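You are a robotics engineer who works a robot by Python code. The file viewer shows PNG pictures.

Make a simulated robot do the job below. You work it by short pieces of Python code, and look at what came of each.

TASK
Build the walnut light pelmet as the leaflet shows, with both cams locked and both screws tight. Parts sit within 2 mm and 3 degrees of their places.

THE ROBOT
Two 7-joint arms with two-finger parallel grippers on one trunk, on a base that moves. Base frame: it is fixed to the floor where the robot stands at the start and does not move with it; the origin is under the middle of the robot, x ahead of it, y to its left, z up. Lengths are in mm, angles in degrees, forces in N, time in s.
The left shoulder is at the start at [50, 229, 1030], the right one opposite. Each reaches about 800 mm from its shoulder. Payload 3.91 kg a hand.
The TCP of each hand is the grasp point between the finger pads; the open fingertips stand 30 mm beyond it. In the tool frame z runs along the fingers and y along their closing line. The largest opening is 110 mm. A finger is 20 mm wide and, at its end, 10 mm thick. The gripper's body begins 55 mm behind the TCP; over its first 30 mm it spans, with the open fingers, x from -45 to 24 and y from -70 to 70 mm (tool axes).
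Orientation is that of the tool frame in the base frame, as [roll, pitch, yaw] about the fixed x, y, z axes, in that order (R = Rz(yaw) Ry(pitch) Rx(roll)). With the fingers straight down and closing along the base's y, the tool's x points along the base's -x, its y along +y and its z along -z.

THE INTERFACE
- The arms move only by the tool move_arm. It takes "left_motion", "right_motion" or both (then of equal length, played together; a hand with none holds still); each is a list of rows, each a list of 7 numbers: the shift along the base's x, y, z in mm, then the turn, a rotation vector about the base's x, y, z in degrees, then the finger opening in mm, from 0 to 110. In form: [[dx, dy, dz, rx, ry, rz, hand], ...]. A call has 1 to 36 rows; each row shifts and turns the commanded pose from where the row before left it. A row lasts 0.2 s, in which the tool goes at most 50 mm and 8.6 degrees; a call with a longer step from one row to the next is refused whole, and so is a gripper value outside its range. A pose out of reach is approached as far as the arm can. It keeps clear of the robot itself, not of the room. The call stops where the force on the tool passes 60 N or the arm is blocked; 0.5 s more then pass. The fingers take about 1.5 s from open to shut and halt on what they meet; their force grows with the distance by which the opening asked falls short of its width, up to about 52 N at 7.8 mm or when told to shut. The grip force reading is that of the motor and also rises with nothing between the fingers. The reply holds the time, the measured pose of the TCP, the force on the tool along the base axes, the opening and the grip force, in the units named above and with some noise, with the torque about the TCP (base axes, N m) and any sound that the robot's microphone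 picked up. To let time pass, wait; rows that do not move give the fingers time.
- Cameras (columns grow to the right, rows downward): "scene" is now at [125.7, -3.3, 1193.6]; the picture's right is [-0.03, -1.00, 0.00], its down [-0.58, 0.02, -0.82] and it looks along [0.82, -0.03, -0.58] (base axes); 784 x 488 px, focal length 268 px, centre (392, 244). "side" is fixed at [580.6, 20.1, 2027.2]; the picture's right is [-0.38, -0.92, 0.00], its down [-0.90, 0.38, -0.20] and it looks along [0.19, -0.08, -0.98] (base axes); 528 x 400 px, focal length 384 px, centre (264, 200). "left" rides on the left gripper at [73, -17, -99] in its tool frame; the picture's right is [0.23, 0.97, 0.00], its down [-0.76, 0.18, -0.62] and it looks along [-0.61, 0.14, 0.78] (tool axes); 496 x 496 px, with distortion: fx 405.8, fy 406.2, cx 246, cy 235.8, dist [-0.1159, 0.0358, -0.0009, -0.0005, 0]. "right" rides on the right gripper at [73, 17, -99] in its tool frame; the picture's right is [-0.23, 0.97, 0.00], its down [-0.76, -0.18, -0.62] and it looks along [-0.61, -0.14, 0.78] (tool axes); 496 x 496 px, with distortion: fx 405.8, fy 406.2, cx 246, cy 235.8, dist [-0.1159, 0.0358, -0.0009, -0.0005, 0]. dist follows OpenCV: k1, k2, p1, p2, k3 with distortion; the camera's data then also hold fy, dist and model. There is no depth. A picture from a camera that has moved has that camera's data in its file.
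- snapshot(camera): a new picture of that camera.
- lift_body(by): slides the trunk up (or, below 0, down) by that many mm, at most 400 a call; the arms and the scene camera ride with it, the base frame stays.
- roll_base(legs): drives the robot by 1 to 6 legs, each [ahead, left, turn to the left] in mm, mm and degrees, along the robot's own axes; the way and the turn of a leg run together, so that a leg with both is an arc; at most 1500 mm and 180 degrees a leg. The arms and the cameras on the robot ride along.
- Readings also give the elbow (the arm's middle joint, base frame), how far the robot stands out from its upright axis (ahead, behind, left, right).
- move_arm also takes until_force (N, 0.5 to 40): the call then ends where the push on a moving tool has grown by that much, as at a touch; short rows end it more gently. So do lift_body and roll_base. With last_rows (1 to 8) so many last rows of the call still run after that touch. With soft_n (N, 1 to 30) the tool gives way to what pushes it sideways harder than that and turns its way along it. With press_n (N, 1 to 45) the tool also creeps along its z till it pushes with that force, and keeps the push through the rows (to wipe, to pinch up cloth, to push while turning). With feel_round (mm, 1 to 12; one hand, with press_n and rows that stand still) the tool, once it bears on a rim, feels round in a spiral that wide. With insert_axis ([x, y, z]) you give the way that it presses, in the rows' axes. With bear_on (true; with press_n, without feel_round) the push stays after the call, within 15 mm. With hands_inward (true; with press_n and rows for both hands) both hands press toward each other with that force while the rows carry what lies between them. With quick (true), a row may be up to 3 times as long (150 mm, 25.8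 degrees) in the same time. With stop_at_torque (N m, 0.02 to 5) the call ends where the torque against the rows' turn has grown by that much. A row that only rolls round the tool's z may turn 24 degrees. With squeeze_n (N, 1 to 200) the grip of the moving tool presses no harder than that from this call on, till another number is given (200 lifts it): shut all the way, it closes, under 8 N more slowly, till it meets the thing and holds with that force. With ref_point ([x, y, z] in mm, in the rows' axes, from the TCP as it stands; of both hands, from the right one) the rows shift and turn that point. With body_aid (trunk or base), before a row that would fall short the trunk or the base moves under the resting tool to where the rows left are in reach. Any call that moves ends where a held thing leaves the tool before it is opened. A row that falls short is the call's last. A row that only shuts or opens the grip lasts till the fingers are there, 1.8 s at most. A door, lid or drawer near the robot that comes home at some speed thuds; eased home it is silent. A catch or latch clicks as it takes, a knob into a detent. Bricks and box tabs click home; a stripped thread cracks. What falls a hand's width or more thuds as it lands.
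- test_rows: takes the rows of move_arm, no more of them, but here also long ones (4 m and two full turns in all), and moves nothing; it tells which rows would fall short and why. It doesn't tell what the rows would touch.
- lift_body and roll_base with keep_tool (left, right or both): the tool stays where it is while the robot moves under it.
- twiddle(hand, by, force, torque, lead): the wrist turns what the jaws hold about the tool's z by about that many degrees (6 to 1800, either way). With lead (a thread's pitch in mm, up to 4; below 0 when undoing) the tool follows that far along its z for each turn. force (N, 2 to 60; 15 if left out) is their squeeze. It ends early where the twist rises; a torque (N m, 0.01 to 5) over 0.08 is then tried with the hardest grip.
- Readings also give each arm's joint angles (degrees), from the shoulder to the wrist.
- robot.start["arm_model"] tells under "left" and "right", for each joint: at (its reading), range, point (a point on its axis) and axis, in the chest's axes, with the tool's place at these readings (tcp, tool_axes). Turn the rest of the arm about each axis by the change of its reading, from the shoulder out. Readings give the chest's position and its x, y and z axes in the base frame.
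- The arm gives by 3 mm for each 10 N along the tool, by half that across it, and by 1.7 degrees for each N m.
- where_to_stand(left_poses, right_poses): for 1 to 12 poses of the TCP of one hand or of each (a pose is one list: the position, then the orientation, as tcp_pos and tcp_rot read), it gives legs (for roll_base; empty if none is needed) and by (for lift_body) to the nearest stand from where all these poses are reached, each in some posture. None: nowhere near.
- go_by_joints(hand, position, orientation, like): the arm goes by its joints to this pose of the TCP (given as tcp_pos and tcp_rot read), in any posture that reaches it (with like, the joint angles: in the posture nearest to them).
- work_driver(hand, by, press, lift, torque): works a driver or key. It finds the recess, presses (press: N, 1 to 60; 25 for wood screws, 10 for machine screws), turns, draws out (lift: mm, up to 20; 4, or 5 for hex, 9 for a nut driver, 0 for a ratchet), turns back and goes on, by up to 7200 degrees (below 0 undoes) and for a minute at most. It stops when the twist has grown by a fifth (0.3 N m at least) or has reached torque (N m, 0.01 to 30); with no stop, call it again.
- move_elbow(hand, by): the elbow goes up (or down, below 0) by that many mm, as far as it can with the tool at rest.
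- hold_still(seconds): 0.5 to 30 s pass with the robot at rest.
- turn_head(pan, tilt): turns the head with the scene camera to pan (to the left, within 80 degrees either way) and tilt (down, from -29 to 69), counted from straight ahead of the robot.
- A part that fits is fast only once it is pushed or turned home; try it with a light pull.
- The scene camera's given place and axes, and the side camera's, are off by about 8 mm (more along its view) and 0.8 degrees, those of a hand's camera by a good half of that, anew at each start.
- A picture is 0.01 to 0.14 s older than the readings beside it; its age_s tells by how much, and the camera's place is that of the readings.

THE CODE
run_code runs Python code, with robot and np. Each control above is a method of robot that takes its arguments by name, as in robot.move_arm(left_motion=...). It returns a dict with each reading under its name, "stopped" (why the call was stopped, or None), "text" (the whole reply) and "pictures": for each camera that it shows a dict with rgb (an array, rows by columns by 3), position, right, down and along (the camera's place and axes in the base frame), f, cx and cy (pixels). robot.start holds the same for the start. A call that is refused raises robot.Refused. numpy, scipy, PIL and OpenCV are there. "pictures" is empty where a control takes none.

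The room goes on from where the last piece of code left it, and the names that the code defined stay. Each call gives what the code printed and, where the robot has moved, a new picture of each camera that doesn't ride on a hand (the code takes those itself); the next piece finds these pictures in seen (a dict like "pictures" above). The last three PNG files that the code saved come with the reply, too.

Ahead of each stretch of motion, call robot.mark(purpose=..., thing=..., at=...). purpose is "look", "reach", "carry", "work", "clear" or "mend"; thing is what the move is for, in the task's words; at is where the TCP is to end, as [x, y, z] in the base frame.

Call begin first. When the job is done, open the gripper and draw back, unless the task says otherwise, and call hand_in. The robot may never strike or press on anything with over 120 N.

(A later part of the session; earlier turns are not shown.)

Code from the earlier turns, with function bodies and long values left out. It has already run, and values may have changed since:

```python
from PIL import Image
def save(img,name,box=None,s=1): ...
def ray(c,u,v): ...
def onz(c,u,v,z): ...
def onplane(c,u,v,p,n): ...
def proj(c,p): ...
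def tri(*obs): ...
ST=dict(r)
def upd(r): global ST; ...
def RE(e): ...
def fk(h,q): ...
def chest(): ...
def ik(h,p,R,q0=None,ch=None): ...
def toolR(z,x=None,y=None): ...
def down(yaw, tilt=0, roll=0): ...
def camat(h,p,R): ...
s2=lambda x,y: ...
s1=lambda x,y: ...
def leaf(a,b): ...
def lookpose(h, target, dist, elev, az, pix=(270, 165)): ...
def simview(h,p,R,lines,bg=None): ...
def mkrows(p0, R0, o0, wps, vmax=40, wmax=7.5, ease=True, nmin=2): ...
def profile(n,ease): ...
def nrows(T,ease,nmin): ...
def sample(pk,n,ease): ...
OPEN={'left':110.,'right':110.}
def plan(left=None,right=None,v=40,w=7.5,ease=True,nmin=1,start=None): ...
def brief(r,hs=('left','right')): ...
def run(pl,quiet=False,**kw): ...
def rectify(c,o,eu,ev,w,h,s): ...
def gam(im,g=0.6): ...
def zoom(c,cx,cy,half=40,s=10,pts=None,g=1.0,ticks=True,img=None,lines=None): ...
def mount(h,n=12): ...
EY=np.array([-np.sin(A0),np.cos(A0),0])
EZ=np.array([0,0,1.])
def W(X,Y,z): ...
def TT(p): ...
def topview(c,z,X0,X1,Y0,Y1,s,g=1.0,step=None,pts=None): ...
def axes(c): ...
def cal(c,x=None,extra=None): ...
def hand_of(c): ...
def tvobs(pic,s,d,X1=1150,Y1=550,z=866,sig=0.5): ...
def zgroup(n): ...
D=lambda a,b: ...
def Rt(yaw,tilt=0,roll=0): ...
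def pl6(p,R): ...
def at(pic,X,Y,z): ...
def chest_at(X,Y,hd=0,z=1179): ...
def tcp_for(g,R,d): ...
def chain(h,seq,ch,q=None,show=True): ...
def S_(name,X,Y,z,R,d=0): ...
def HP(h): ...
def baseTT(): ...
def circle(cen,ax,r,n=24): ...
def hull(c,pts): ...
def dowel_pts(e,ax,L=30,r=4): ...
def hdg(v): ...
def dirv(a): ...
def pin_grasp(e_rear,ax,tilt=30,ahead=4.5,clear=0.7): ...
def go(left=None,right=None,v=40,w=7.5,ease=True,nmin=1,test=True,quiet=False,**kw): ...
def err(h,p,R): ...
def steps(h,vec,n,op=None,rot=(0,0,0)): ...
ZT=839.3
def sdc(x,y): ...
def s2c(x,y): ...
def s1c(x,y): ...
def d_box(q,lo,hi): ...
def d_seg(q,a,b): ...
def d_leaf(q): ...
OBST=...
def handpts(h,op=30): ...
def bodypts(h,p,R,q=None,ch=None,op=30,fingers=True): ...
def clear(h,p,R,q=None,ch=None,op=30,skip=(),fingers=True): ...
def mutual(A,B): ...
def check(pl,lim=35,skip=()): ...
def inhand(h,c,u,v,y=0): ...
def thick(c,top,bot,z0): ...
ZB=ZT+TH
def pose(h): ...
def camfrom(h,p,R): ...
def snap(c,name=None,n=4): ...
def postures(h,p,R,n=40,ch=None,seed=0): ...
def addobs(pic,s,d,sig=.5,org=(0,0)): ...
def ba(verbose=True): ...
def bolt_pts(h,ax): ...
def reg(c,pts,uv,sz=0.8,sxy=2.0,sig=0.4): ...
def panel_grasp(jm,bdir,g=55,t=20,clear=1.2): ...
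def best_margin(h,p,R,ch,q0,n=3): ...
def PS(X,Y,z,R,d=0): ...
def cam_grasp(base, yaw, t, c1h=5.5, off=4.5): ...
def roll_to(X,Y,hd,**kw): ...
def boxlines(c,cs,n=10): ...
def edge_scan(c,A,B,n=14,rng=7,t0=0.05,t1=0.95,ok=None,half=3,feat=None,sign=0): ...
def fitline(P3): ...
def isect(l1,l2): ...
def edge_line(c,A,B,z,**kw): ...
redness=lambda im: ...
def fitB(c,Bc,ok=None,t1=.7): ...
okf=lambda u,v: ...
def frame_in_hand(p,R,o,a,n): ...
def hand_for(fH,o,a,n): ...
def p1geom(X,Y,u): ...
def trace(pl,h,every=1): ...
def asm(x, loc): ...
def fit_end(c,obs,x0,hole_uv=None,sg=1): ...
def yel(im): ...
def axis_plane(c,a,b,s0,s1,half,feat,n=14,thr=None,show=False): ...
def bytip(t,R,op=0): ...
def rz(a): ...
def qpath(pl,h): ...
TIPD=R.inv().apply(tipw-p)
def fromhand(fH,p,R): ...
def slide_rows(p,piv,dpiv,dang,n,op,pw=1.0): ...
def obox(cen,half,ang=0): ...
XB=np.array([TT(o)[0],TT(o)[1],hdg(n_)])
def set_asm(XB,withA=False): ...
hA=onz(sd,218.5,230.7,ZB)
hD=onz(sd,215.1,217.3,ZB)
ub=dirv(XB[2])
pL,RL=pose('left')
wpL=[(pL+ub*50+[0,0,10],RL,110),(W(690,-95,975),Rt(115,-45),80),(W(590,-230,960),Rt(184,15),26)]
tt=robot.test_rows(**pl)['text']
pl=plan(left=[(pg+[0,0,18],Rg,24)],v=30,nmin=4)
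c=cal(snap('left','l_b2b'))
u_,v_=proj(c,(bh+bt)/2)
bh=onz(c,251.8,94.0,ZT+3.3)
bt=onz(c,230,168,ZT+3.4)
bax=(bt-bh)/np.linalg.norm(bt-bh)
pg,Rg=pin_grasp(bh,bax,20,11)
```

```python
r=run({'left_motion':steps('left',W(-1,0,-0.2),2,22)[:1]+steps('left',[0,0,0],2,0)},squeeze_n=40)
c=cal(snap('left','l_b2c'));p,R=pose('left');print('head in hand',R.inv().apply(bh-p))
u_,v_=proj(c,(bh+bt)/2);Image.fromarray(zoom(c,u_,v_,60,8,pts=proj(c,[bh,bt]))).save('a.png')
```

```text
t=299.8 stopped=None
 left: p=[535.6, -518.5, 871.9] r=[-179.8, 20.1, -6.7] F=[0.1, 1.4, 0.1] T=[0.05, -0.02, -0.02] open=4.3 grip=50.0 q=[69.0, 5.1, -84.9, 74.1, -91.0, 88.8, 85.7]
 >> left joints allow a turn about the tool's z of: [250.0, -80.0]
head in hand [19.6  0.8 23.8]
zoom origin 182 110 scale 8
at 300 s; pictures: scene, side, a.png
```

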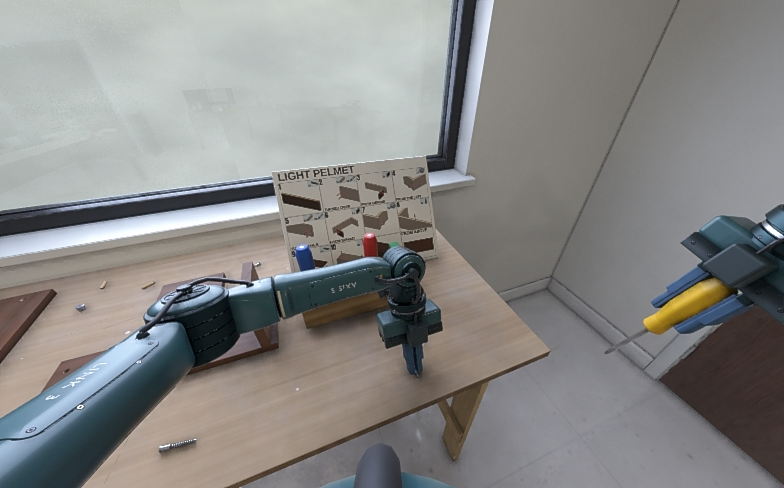

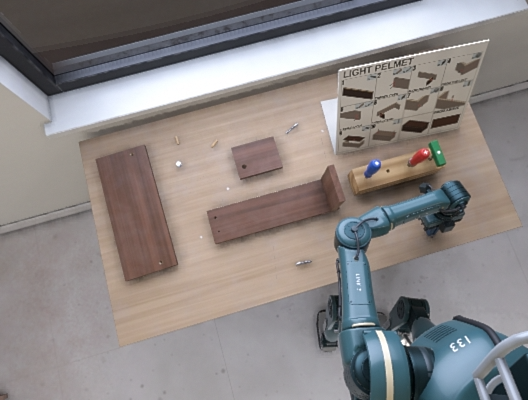

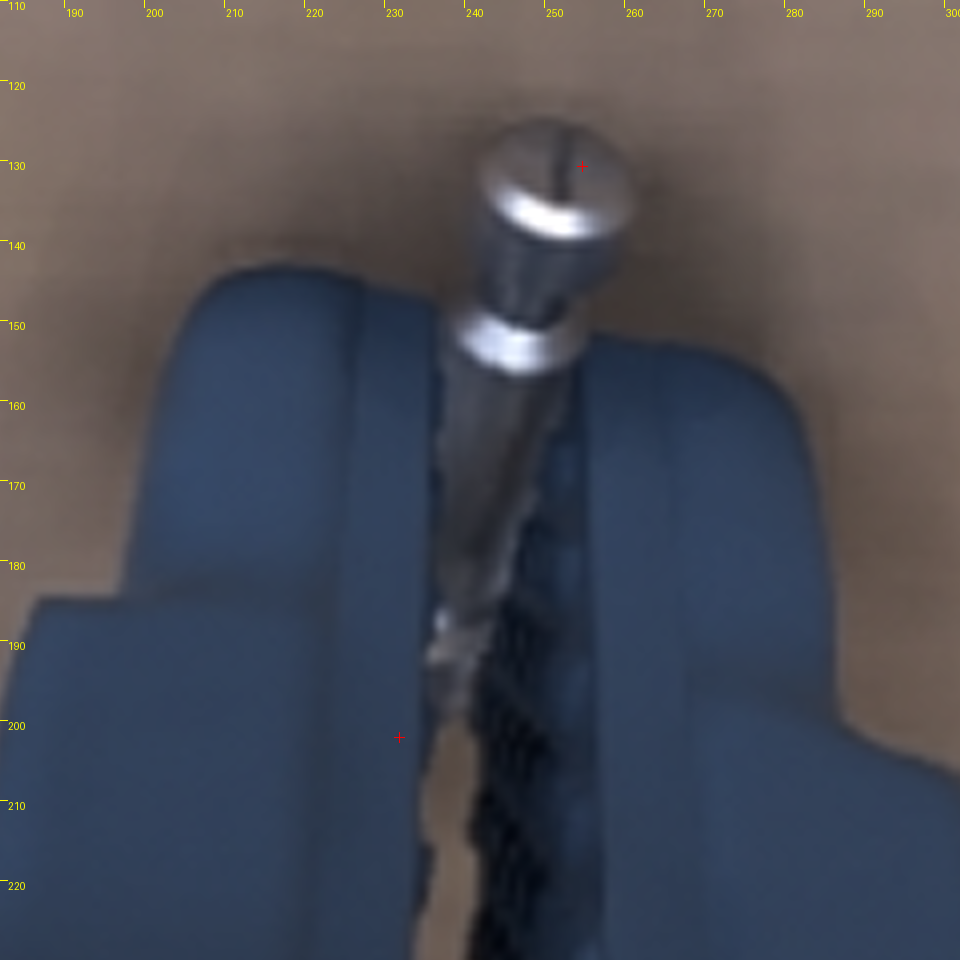

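```python
hd_=onplane(c,252,130.3,bh,EZ);BHD=R.inv().apply(hd_-p);BAXH=np.array([-np.cos(np.radians(20)),0,np.sin(np.radians(20))]);print(BHD,R.inv().apply(bax))
def Bx(x,y,z):
    (X,Y),h=baseTT();a=np.radians(h);return W(X+x*np.cos(a)-y*np.sin(a),Y+x*np.sin(a)+y*np.cos(a),z)
wpL=[(p+[0,0,35],R,0),(W(570,-350,955),Rt(140,-15),0),(Bx(300,130,975),Rt(76,-68),0)]
pl=plan(left=wpL,v=40,w=8);check(pl,45);print(qpath(pl,'left'));tt=robot.test_rows(**pl)['text'];print(tt)
def sweep(X,Y,hd,lim=60,n=12):
    (x0,y0),h0=baseTT();best={}
    for h in ('left','right'):
        P=bodypts(h,*pose(h),np.array(ST[h+'_joint angles']),op=OPEN[h])
        for s_ in np.linspace(0,1,n):
            Q=rz((hd-h0)*s_).apply(P[:,:3]-[x0,y0,0])+[x0+(X-x0)*s_,y0+(Y-y0)*s_,0]
            for k,f in OBST.items():
                v=float((f(Q)-P[:,3]).min())
                if v<best.get((h,k),(1e9,))[0]: best[(h,k)]=(round(v),round(float(s_),2))
    print('sweep',{k:v for k,v in best.items() if v[0]<lim});return min(v[0] for v in best.values())
if 'short' not in tt:
    robot.mark(purpose="carry",thing="second cam bolt",at=[float(x) for x in hA+W(0,28,45)])
    r=run(pl)
    if sweep(295,55,0)>30: r=roll_to(295,55,0)
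    c=cal(snap('left','l_b2d'));Image.fromarray(zoom(c,248,248,248,2,pts=proj(c,[hA,hD]))).save('a.png');print(TT(pose('left')[0]))
```

```text
[19.6 -0.1 23.8] [-0.9  0.   0.3]
20 rows; near: {('left', 'table'): (12, 1), ('left', 'rack'): (35, 1), ('left', 'green'): (33, 1), ('left', 'red'): (35, 1)} end q {'left': [54, 80, -83, 132, -40, 29, -84]}
{'err': np.float64(0.0), 'minq6': 22, 'maxstep': 32, 'margin': 1, 'end': [54, 80, -83, 132, -40, 29, -84]}
every row is in reach
t=304.3 stopped=None
 left: p=[517.5, -309.0, 975.0] r=[179.9, -68.2, -110.3] F=[0.1, -0.2, 0.7] T=[-0.02, 0.02, -0.05] open=4.3 grip=49.4 q=[57.9, 79.5, -87.3, 132.1, -39.1, 28.5, -85.4]
 >> left joints allow a turn about the tool's z of: [90.0, -290.0]
sweep {}
t=308.1 stopped=None
 left: p=[613.6, 119.4, 975.8] r=[179.7, -68.0, -92.3] F=[-0.3, -1.3, 0.7] T=[0.0, 0.03, 0.0] open=4.3 grip=49.8 q=[58.0, 79.4, -87.4, 132.2, -39.3, 28.5, -85.1]
 right: p=[585.0, -397.1, 1089.8] r=[-169.8, 10.0, -88.2] F=[0.6, -0.1, -0.7] T=[-0.02, 0.0, -0.02] open=26.4 grip=52.1 q=[69.9, 97.0, -52.8, 121.5, -72.5, 90.5, 110.0]
base (array([296.6,  57.6]), -0.2999999999999998)
zoom origin 0 0 scale 2
[596.3 188.6 975.5]
at 308 s; pictures: scene, side, a.png
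```

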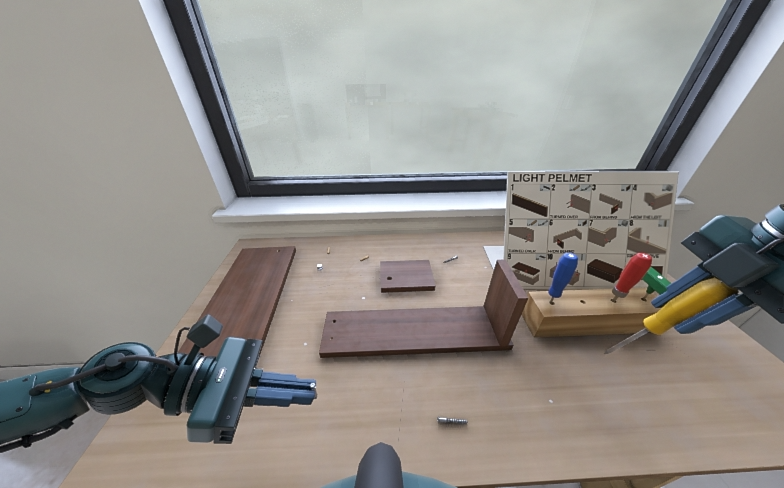

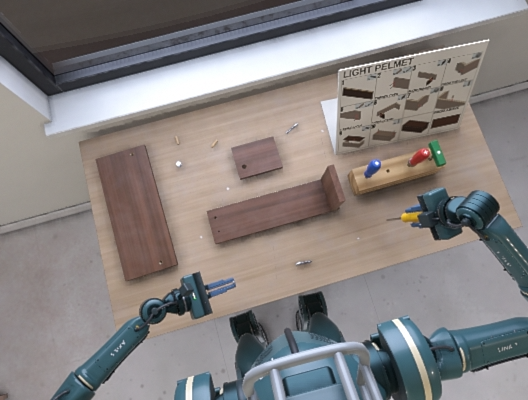

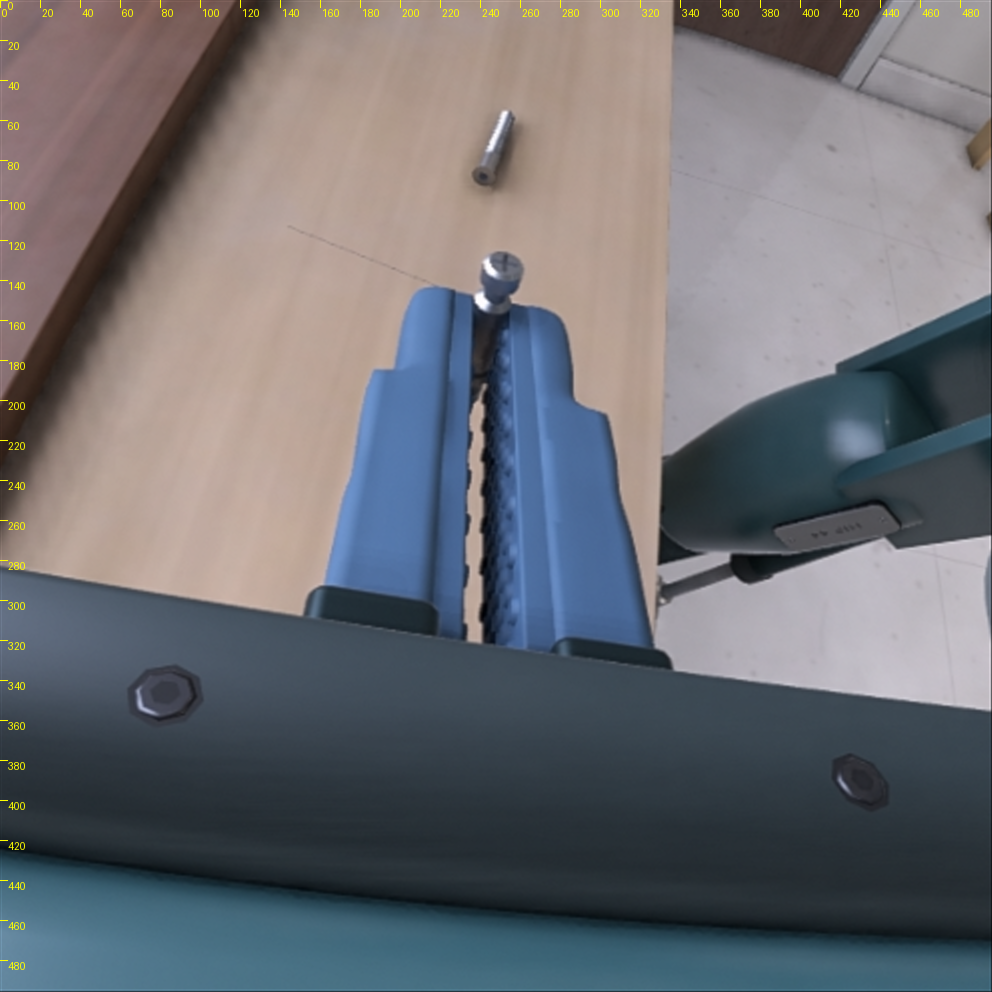

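```python
cs=cal(snap('scene'));Image.fromarray(zoom(cs,333,330,25,16,pts=proj(cs,[hA,hD]))).save('c.png')
RLb=Rt(90,-70);BTIP=BHD+BAXH*40.3
print(TT(RLb.apply(BAXH)))
pLh=hA+W(0,38,16)-RLb.apply(BTIP)
RRb=Rt(180,0);
wpL=[(W(700,245,945),RLb,0),(pLh,RLb,0)]
wpR=[bytip(W(655,-120,965),Rt(135,-5)),bytip(hA+[0,0,105],RRb)]
pl=plan(left=wpL,right=wpR,v=42,w=8);check(pl,45);print(qpath(pl,'left'),qpath(pl,'right'));tt=robot.test_rows(**pl)['text'];print(tt)
if 'short' not in tt:
    r=run(pl)
    c=cal(snap('left','l_b2e'));cr=cal(snap('right','r_b2e'));p,R=pose('left')
    u_,v_=proj(c,hA);Image.fromarray(zoom(c,u_-30,v_+20,(110,70),5,pts=proj(c,[hA,hD,p+R.apply(BHD)]))).save('a.png')
    u_,v_=proj(cr,hA);Image.fromarray(zoom(cr,u_,v_,(100,60),5,pts=proj(cr,[hA,hD,p+R.apply(BHD),p+R.apply(BTIP)]))).save('b.png')
```

```text
zoom origin 308 305 scale 16
[-0.  0. -1.]
15 rows; near: {('left', 'table'): (41, 15), ('left', 'front'): (34, 15), ('left', 'top'): (26, 15)} end q {'left': [57, 56, -82, 83, -27, 57, -103], 'right': [99, -10, -80, 59, -86, 102, 70]}
{'err': np.float64(0.0), 'minq6': 28, 'maxstep': 4, 'margin': 12, 'end': [57, 56, -82, 83, -27, 57, -103]} {'err': np.float64(0.0), 'minq6': 90, 'maxstep': 11, 'margin': 3, 'end': [99, -10, -80, 59, -86, 102, 70]}
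every row is in reach
t=312.0 stopped=None
 left: p=[780.7, 154.5, 904.8] r=[179.7, -69.9, -96.3] F=[0.1, 0.2, 0.9] T=[0.0, -0.01, 0.01] open=4.3 grip=49.5 q=[56.2, 56.0, -80.3, 83.0, -28.0, 57.4, -102.0]
 right: p=[775.8, 86.1, 1106.7] r=[-179.9, -0.1, -6.7] F=[-0.9, -0.9, -0.9] T=[0.0, -0.02, -0.01] open=26.4 grip=51.7 q=[102.0, -9.0, -84.5, 60.2, -81.4, 98.8, 70.6]
 >> left joints allow a turn about the tool's z of: [80.0, -310.0] | right joints allow a turn about the tool's z of: [100.0, -240.0]
zoom origin 88 109 scale 5
zoom origin 148 -28 scale 5
at 312 s; pictures: scene, side, c.png, a.png, b.png
```

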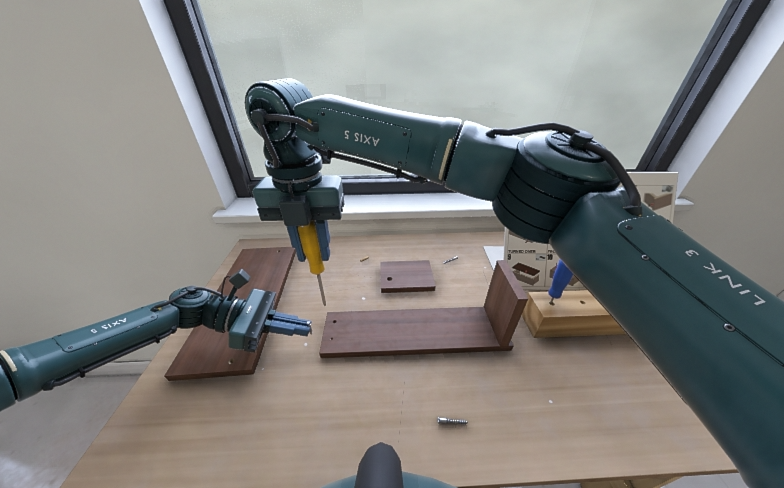

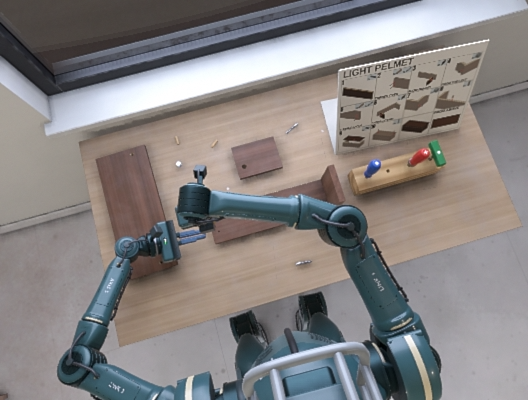

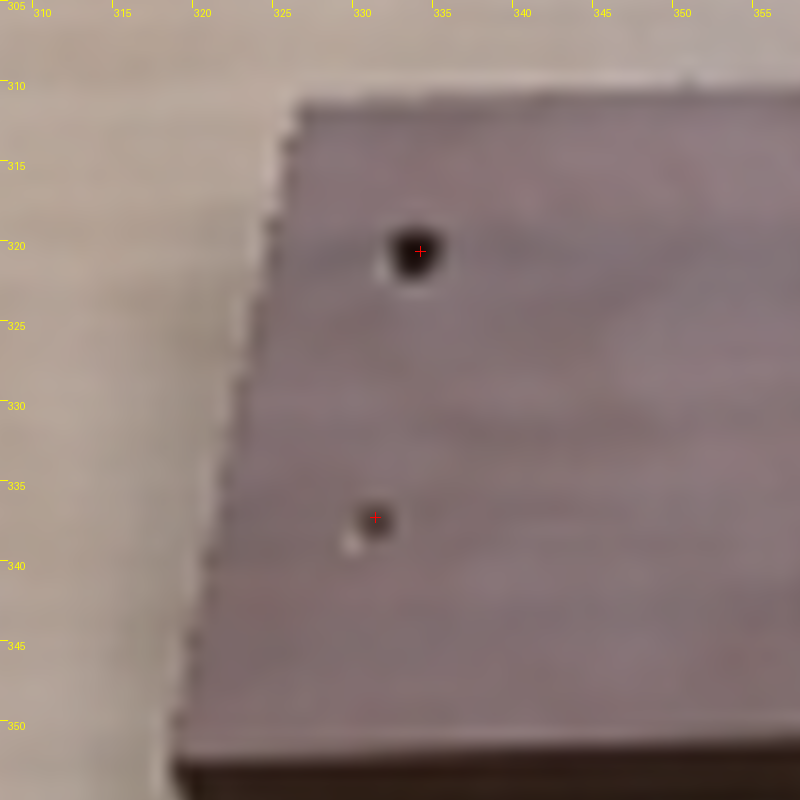

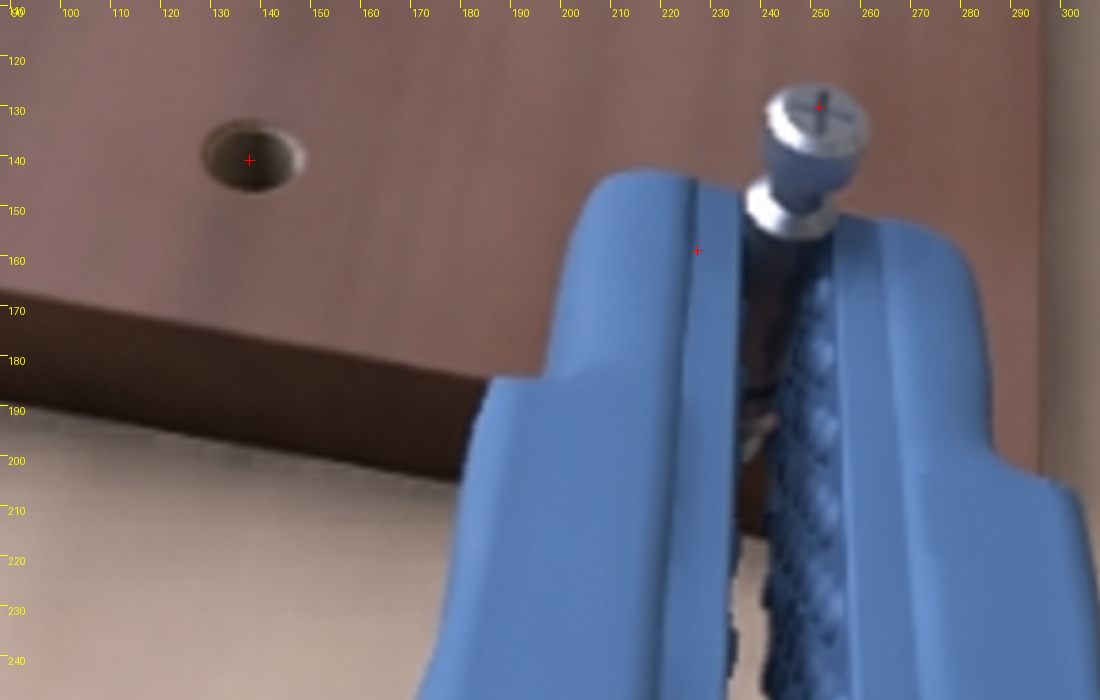

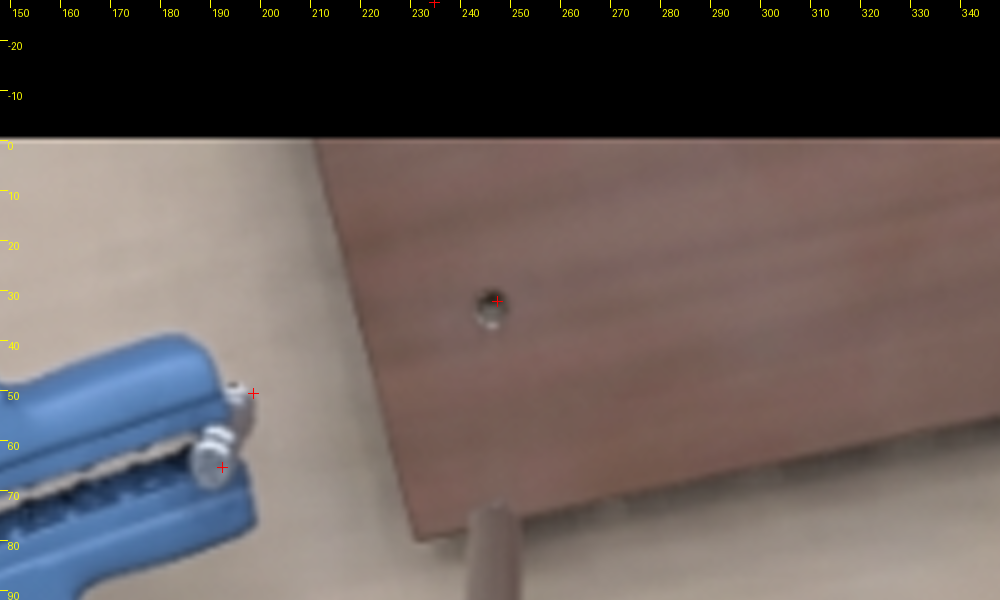

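```python
hD_l=onz(c,138.6,140.3,ZB);hA_l=hD_l+dirv(XB[2]+90)*44.3;print('L',TT(hD_l),TT(hA_l))
hA_r=onz(cr,246.3,33.8,ZB);print('R',TT(hA_r));hz=(p+R.apply(BHD))[2];print('head by R',TT(onz(cr,190.2,65.2,hz)),'by L',TT(p+R.apply(BHD)))
rel=hA_r-onz(cr,190.2,65.2,hz);relL=hA_l-(p+R.apply(BHD));print(TT(rel),TT(relL))
d=(rel+relL)/2;d[2]=ZB+4.5-(p+R.apply(BTIP))[2]
r=go(left=[(p+d*[.7,.7,.3],RLb,0),(p+d,RLb,0)],v=15,nmin=4)
c=cal(snap('left','l_b2f'));cr=cal(snap('right','r_b2f',8));p,R=pose('left')
Image.fromarray(zoom(c,200,190,(110,70),5,pts=proj(c,[hA_l,hD_l,p+R.apply(BHD)]))).save('a.png')
Image.fromarray(zoom(cr,243,42,(35,30),14,pts=proj(cr,[hA_r,p+R.apply(BHD),p+R.apply(BTIP),hA_r+[0,0,44.8]]))).save('b.png')
```

```text
L [803.  173.7 857.3] [758.7 173.9 857.3]
R [759.2 175.7 857.3]
head by R [759.2 214.2 914.9] by L [758.7 212.8 914.9]
[ -0.1 -38.6 -57.6] [ -0.  -38.9 -57.6]
t=313.2 stopped=None
 left: p=[777.3, 117.1, 890.1] r=[179.6, -70.0, -96.3] F=[-0.6, 0.2, 0.3] T=[0.02, -0.01, -0.03] open=4.3 grip=49.3 q=[55.1, 51.8, -80.8, 83.7, -29.8, 52.6, -100.9]
 >> left joints allow a turn about the tool's z of: [80.0, -310.0]
zoom origin 90 120 scale 5
zoom origin 208 12 scale 14
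at 313 s; pictures: scene, side, a.png, b.png
```

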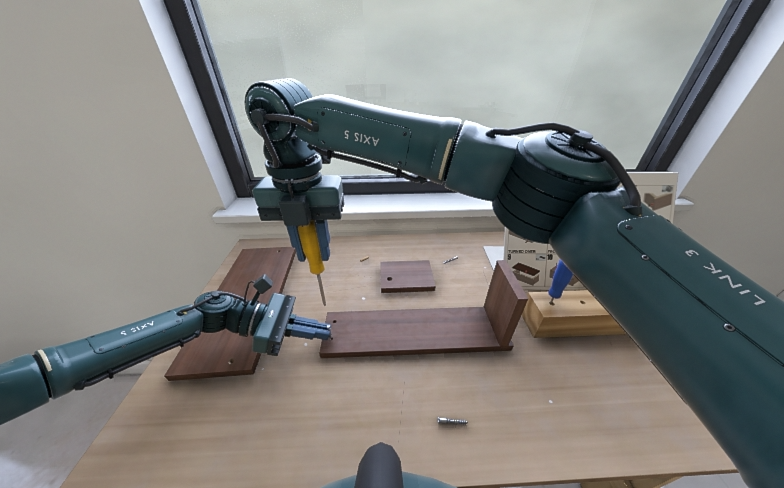

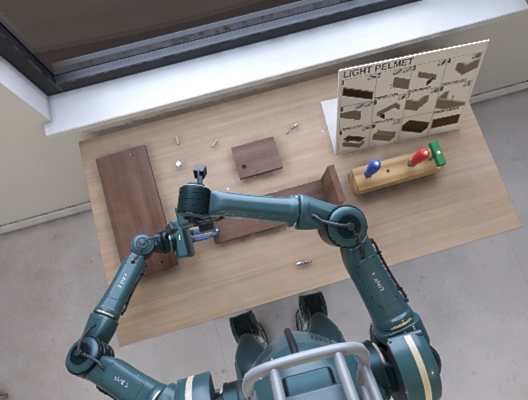

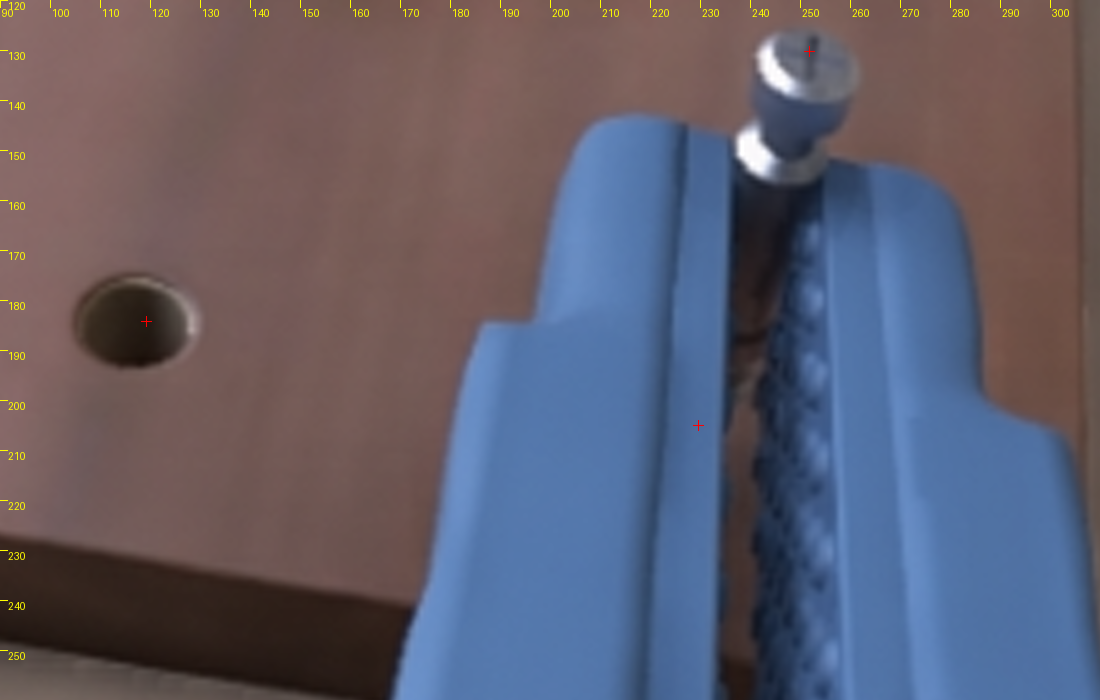

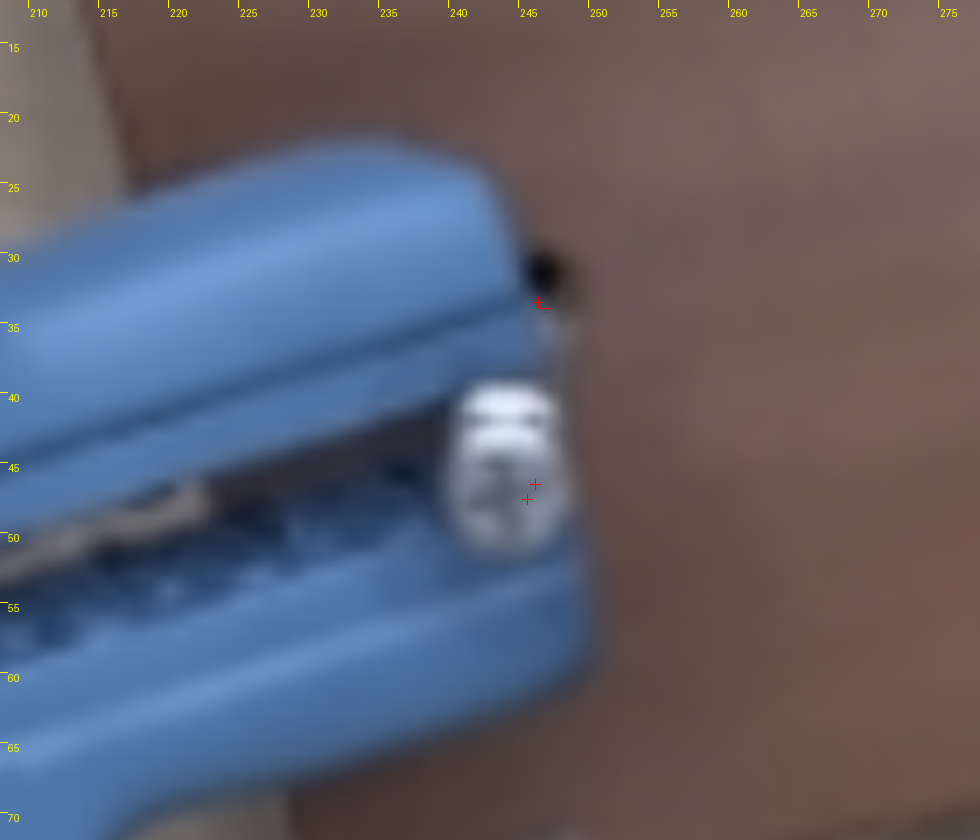

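```python
hD_l=onz(c,117.5,184.3,ZB);hA_l=hD_l+dirv(XB[2]+90)*44.3;hz=(p+R.apply(BHD))[2]
rel=hA_r-onz(cr,244.2,46.9,hz);relL=hA_l-(p+R.apply(BTIP));print(TT(rel),TT(relL),'tip above',(p+R.apply(BTIP))[2]-ZB)
d=(rel+relL)/2;d[2]=-2.5
robot.mark(purpose="work",thing="second cam bolt into its pilot hole",at=[float(x) for x in p+[0,0,-9]])
r=run({'left_motion':steps('left',d,2,0)},quiet=True)
r=run({'left_motion':steps('left',[0,0,0],10,0)},press_n=11,insert_axis=[0,0,-1])
c=cal(snap('left','l_b2g'));cr=cal(snap('right','r_b2g',8));p,R=pose('left');print('tip depth',ZB-(p+R.apply(BTIP))[2])
Image.fromarray(zoom(c,200,190,(110,70),5,pts=proj(c,[hA_l,hD_l,p+R.apply(BHD)]))).save('a.png')
Image.fromarray(zoom(cr,243,42,(35,30),14,pts=proj(cr,[hA_r,hA_r+[0,0,36]]))).save('b.png')
```

```text
[ -0.4  -1.  -43.2] [-0.  -1.2 -2.9] tip above 2.9204335479125803
t=316.1 stopped=None
 left: p=[778.4, 116.4, 882.2] r=[-179.9, -70.8, -96.7] F=[-1.2, 2.8, 10.8] T=[-0.27, 0.05, 0.0] open=4.3 grip=49.9 q=[55.3, 51.0, -82.4, 82.1, -27.5, 52.8, -103.5]
 >> left joints allow a turn about the tool's z of: [80.0, -310.0]
tip depth 4.4653357848321775
zoom origin 90 120 scale 5
zoom origin 208 12 scale 14
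at 316 s; pictures: scene, side, a.png, b.png
```

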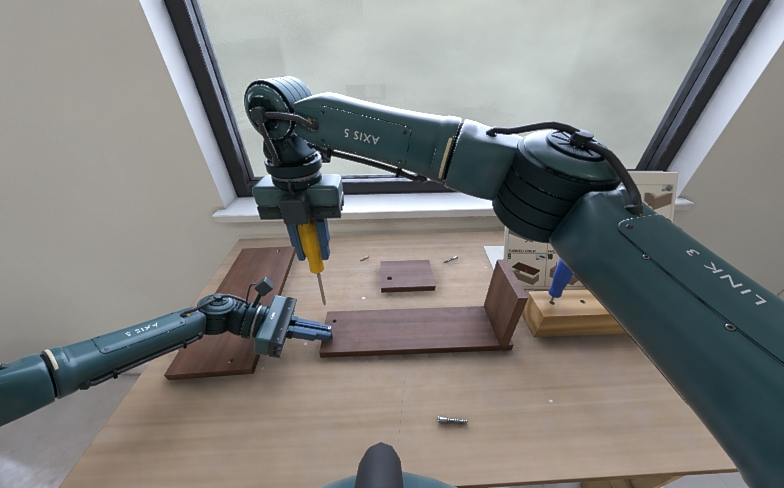

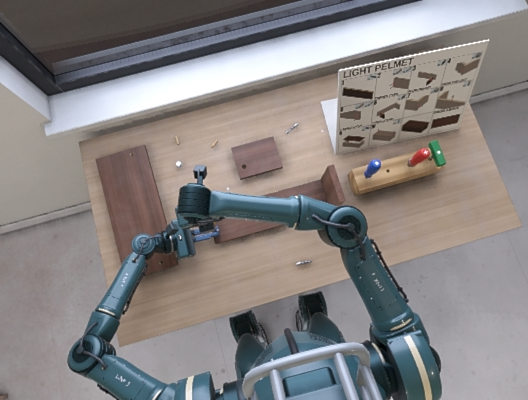

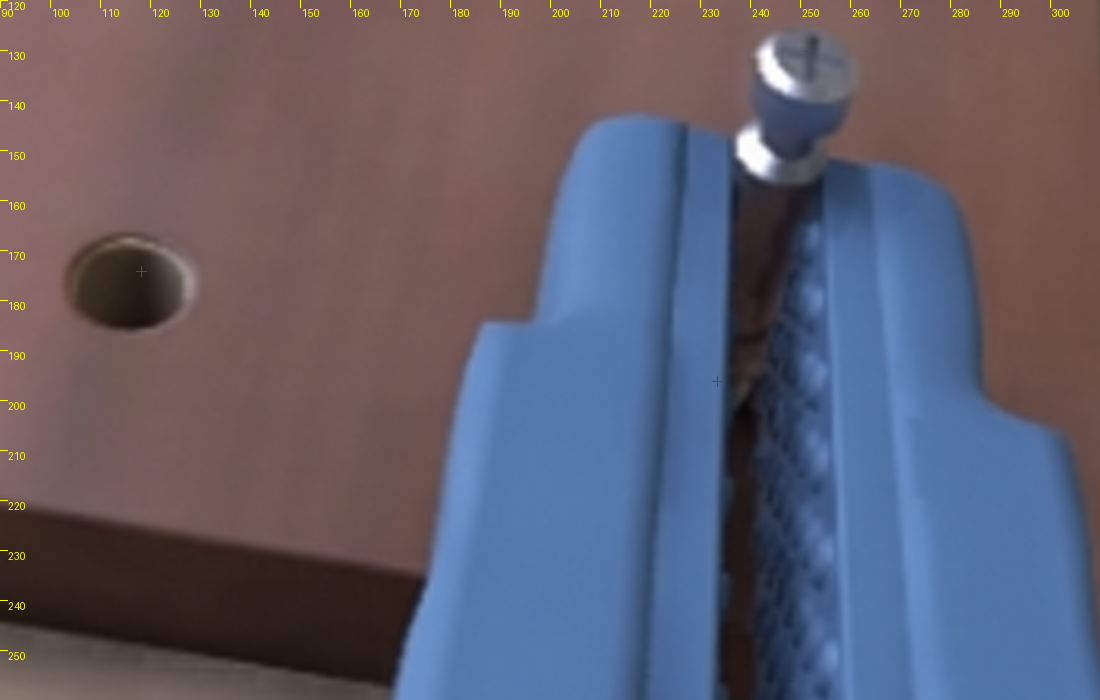

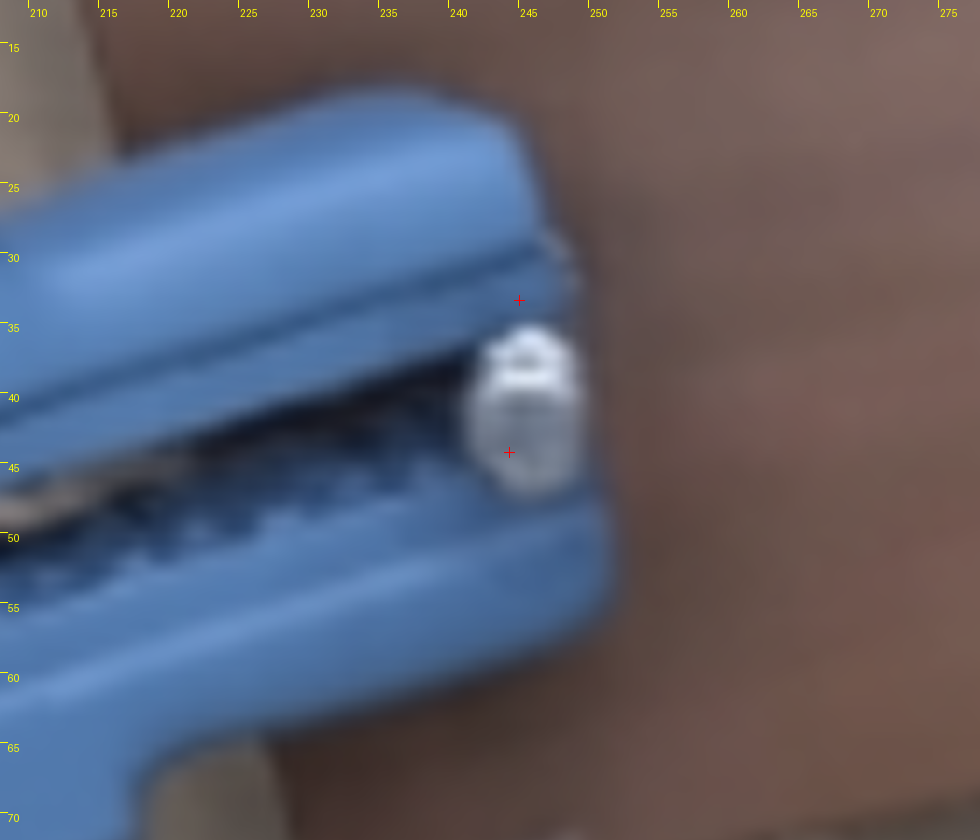

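```python
hz=(p+R.apply(BHD))[2];head=onz(cr,245.6,43.2,hz);pr,Rr=pose('right')
print(TT(head),TT(p+R.apply(BHD)))
robot.mark(purpose="reach",thing="second cam bolt, with the cross screwdriver",at=[float(x) for x in head+[0,0,150]])
r=go(right=[bytip(head+[0,0,6.5],RRb)],v=22,nmin=4)
c=cal(snap('left','l_b2h'));cr=cal(snap('right','r_b2h',8));pr,Rr=pose('right');p,R=pose('left');tw=pr+Rr.apply(TIPD)
Image.fromarray(zoom(c,252,115,(45,45),10,pts=proj(c,[tw,p+R.apply(BHD),p+R.apply(BHD)+[0,0,6.5]]))).save('a.png')
Image.fromarray(zoom(cr,246,72,(30,30),14,pts=proj(cr,[head,tw,tw-[0,0,6.5]]))).save('b.png')
```

```text
[759.7 174.6 893.1] [760.2 175.  893.1]
t=317.5 stopped=None
 right: p=[774.3, 87.9, 1041.5] r=[-179.9, -0.2, -6.7] F=[-0.3, -0.1, -0.8] T=[-0.01, 0.0, -0.01] open=26.4 grip=51.4 q=[96.1, -8.1, -88.6, 63.6, -84.9, 93.1, 72.1]
 >> right joints allow a turn about the tool's z of: [100.0, -240.0]
zoom origin 207 70 scale 10
zoom origin 216 42 scale 14
at 317 s; pictures: scene, side, a.png, b.png
```

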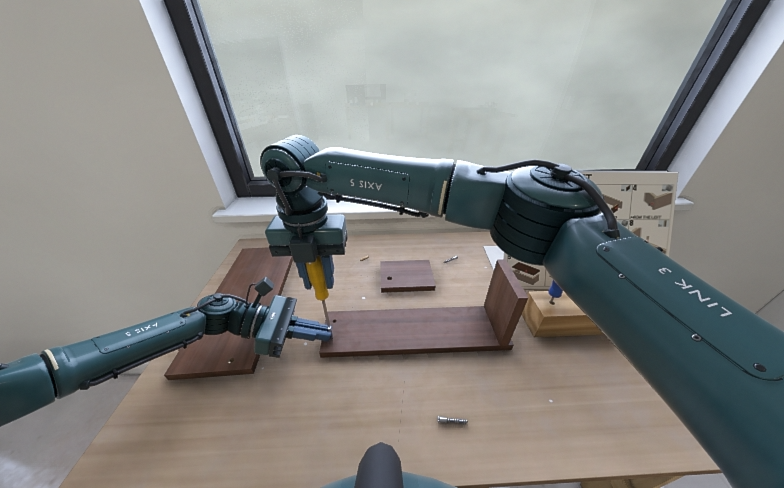

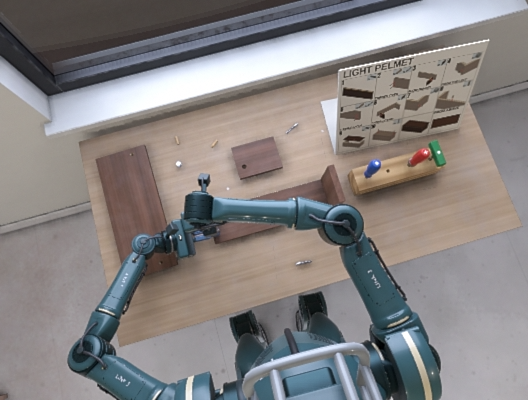

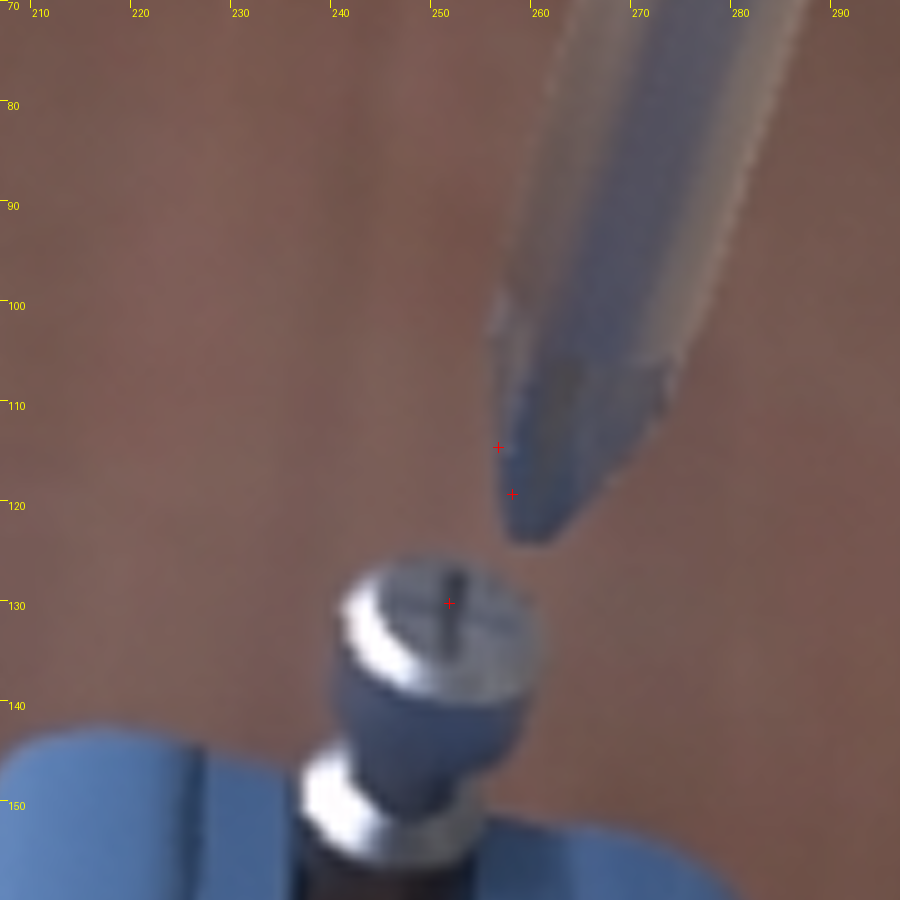

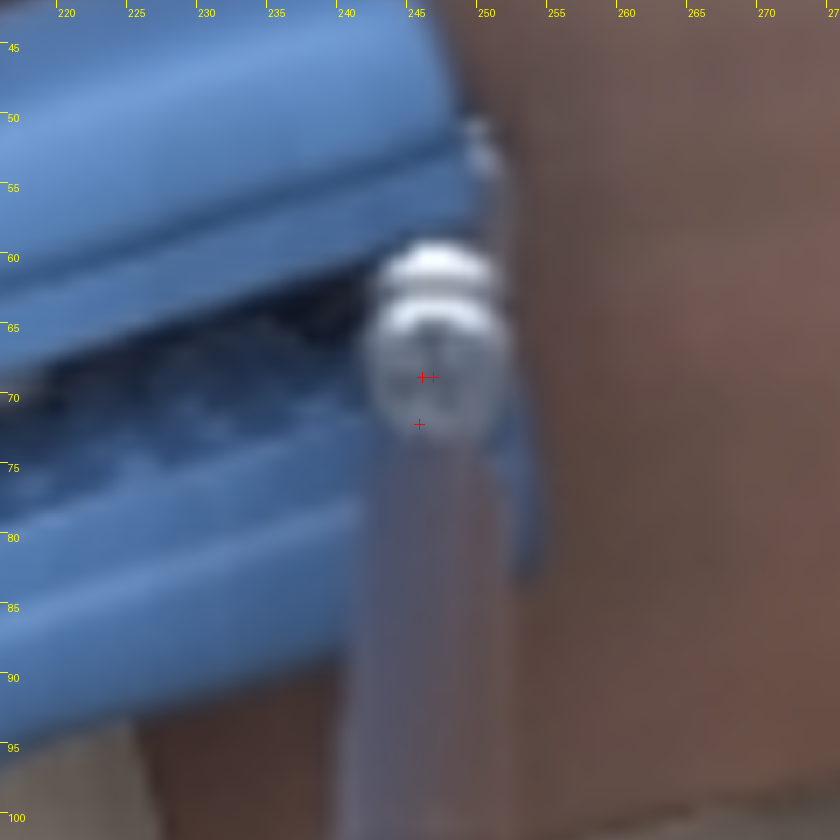

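```python
hl=onz(c,252,131,(p+R.apply(BHD))[2]);tl=onplane(c,260,123.6,hl,EY);print('tip-head',TT(tl-hl))
TIPD=Rr.inv().apply(head+(tl-hl)-pr);print('TIPD',TIPD)
d=hl-tl;d[2]=1.0
r=run({'right_motion':steps('right',d,2,0)},quiet=True)
r=run({'left_motion':[[0,0,1.3,0,0,0,0],[0,0,0,0,0,0,0]]},squeeze_n=8)
c=cal(snap('left','l_b2i'));p,R=pose('left')
Image.fromarray(zoom(c,252,125,(45,45),10,pts=proj(c,[p+R.apply(BHD),p+R.apply(BHD)+[0,0,4.5]]))).save('a.png')
```

```text
tip-head [-1.7 -0.   3.6]
TIPD [ -1.8  -0.1 145.1]
t=318.7 stopped=None
 left: p=[778.2, 116.4, 882.2] r=[-179.2, -70.8, -97.3] F=[1.8, 0.4, 7.7] T=[-0.16, 0.0, 0.06] open=5.3 grip=12.1 q=[55.1, 51.1, -82.2, 82.4, -27.6, 52.6, -103.7]
 >> left joints allow a turn about the tool's z of: [80.0, -310.0]
zoom origin 207 80 scale 10
at 319 s; pictures: scene, side, a.png
```

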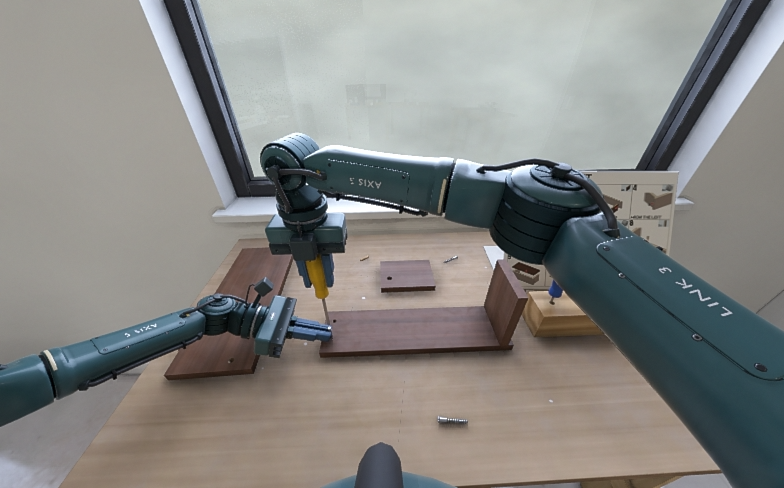

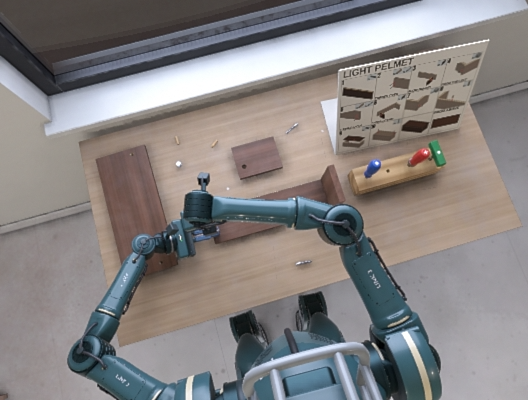

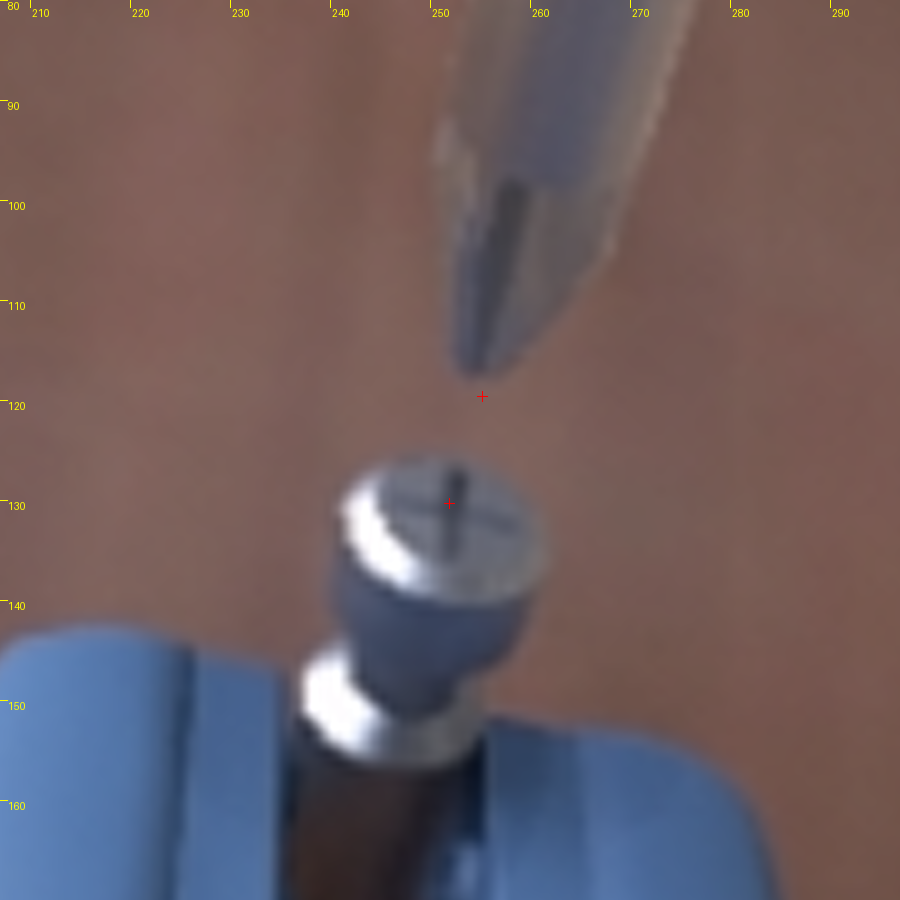

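```python
robot.mark(purpose="work",thing="screw in the second cam bolt",at=[float(x) for x in head+[0,0,138]])
r=upd(robot.work_driver(hand="right",by=450,press=22,lift=4));brief(r)
c=cal(snap('left','l_b2j'));p,R=pose('left');pr,Rr=pose('right');print('tip z above board',(pr+Rr.apply(TIPD))[2]-ZB)
Image.fromarray(zoom(c,200,160,(110,80),5,pts=proj(c,[hD_l,p+R.apply(BHD)]))).save('a.png')
```

```text
t=370.1 stopped=None
 left: p=[775.9, 116.0, 879.0] r=[179.8, -70.2, -96.3] F=[-0.4, 0.0, -1.3] T=[0.01, 0.0, 0.0] open=5.4 grip=10.2 q=[55.2, 51.1, -82.6, 82.6, -28.1, 52.1, -103.2]
 right: p=[774.2, 86.9, 1033.7] r=[-179.7, -0.5, 45.6] F=[0.4, 1.2, -0.9] T=[0.12, 0.02, -0.01] open=26.4 grip=51.9 q=[94.8, -7.3, -88.3, 65.0, -86.0, 92.4, 20.4]
 >> turned: 448.0
tip z above board 31.60241664848627
zoom origin 90 80 scale 5
at 370 s; pictures: scene, side, a.png
```

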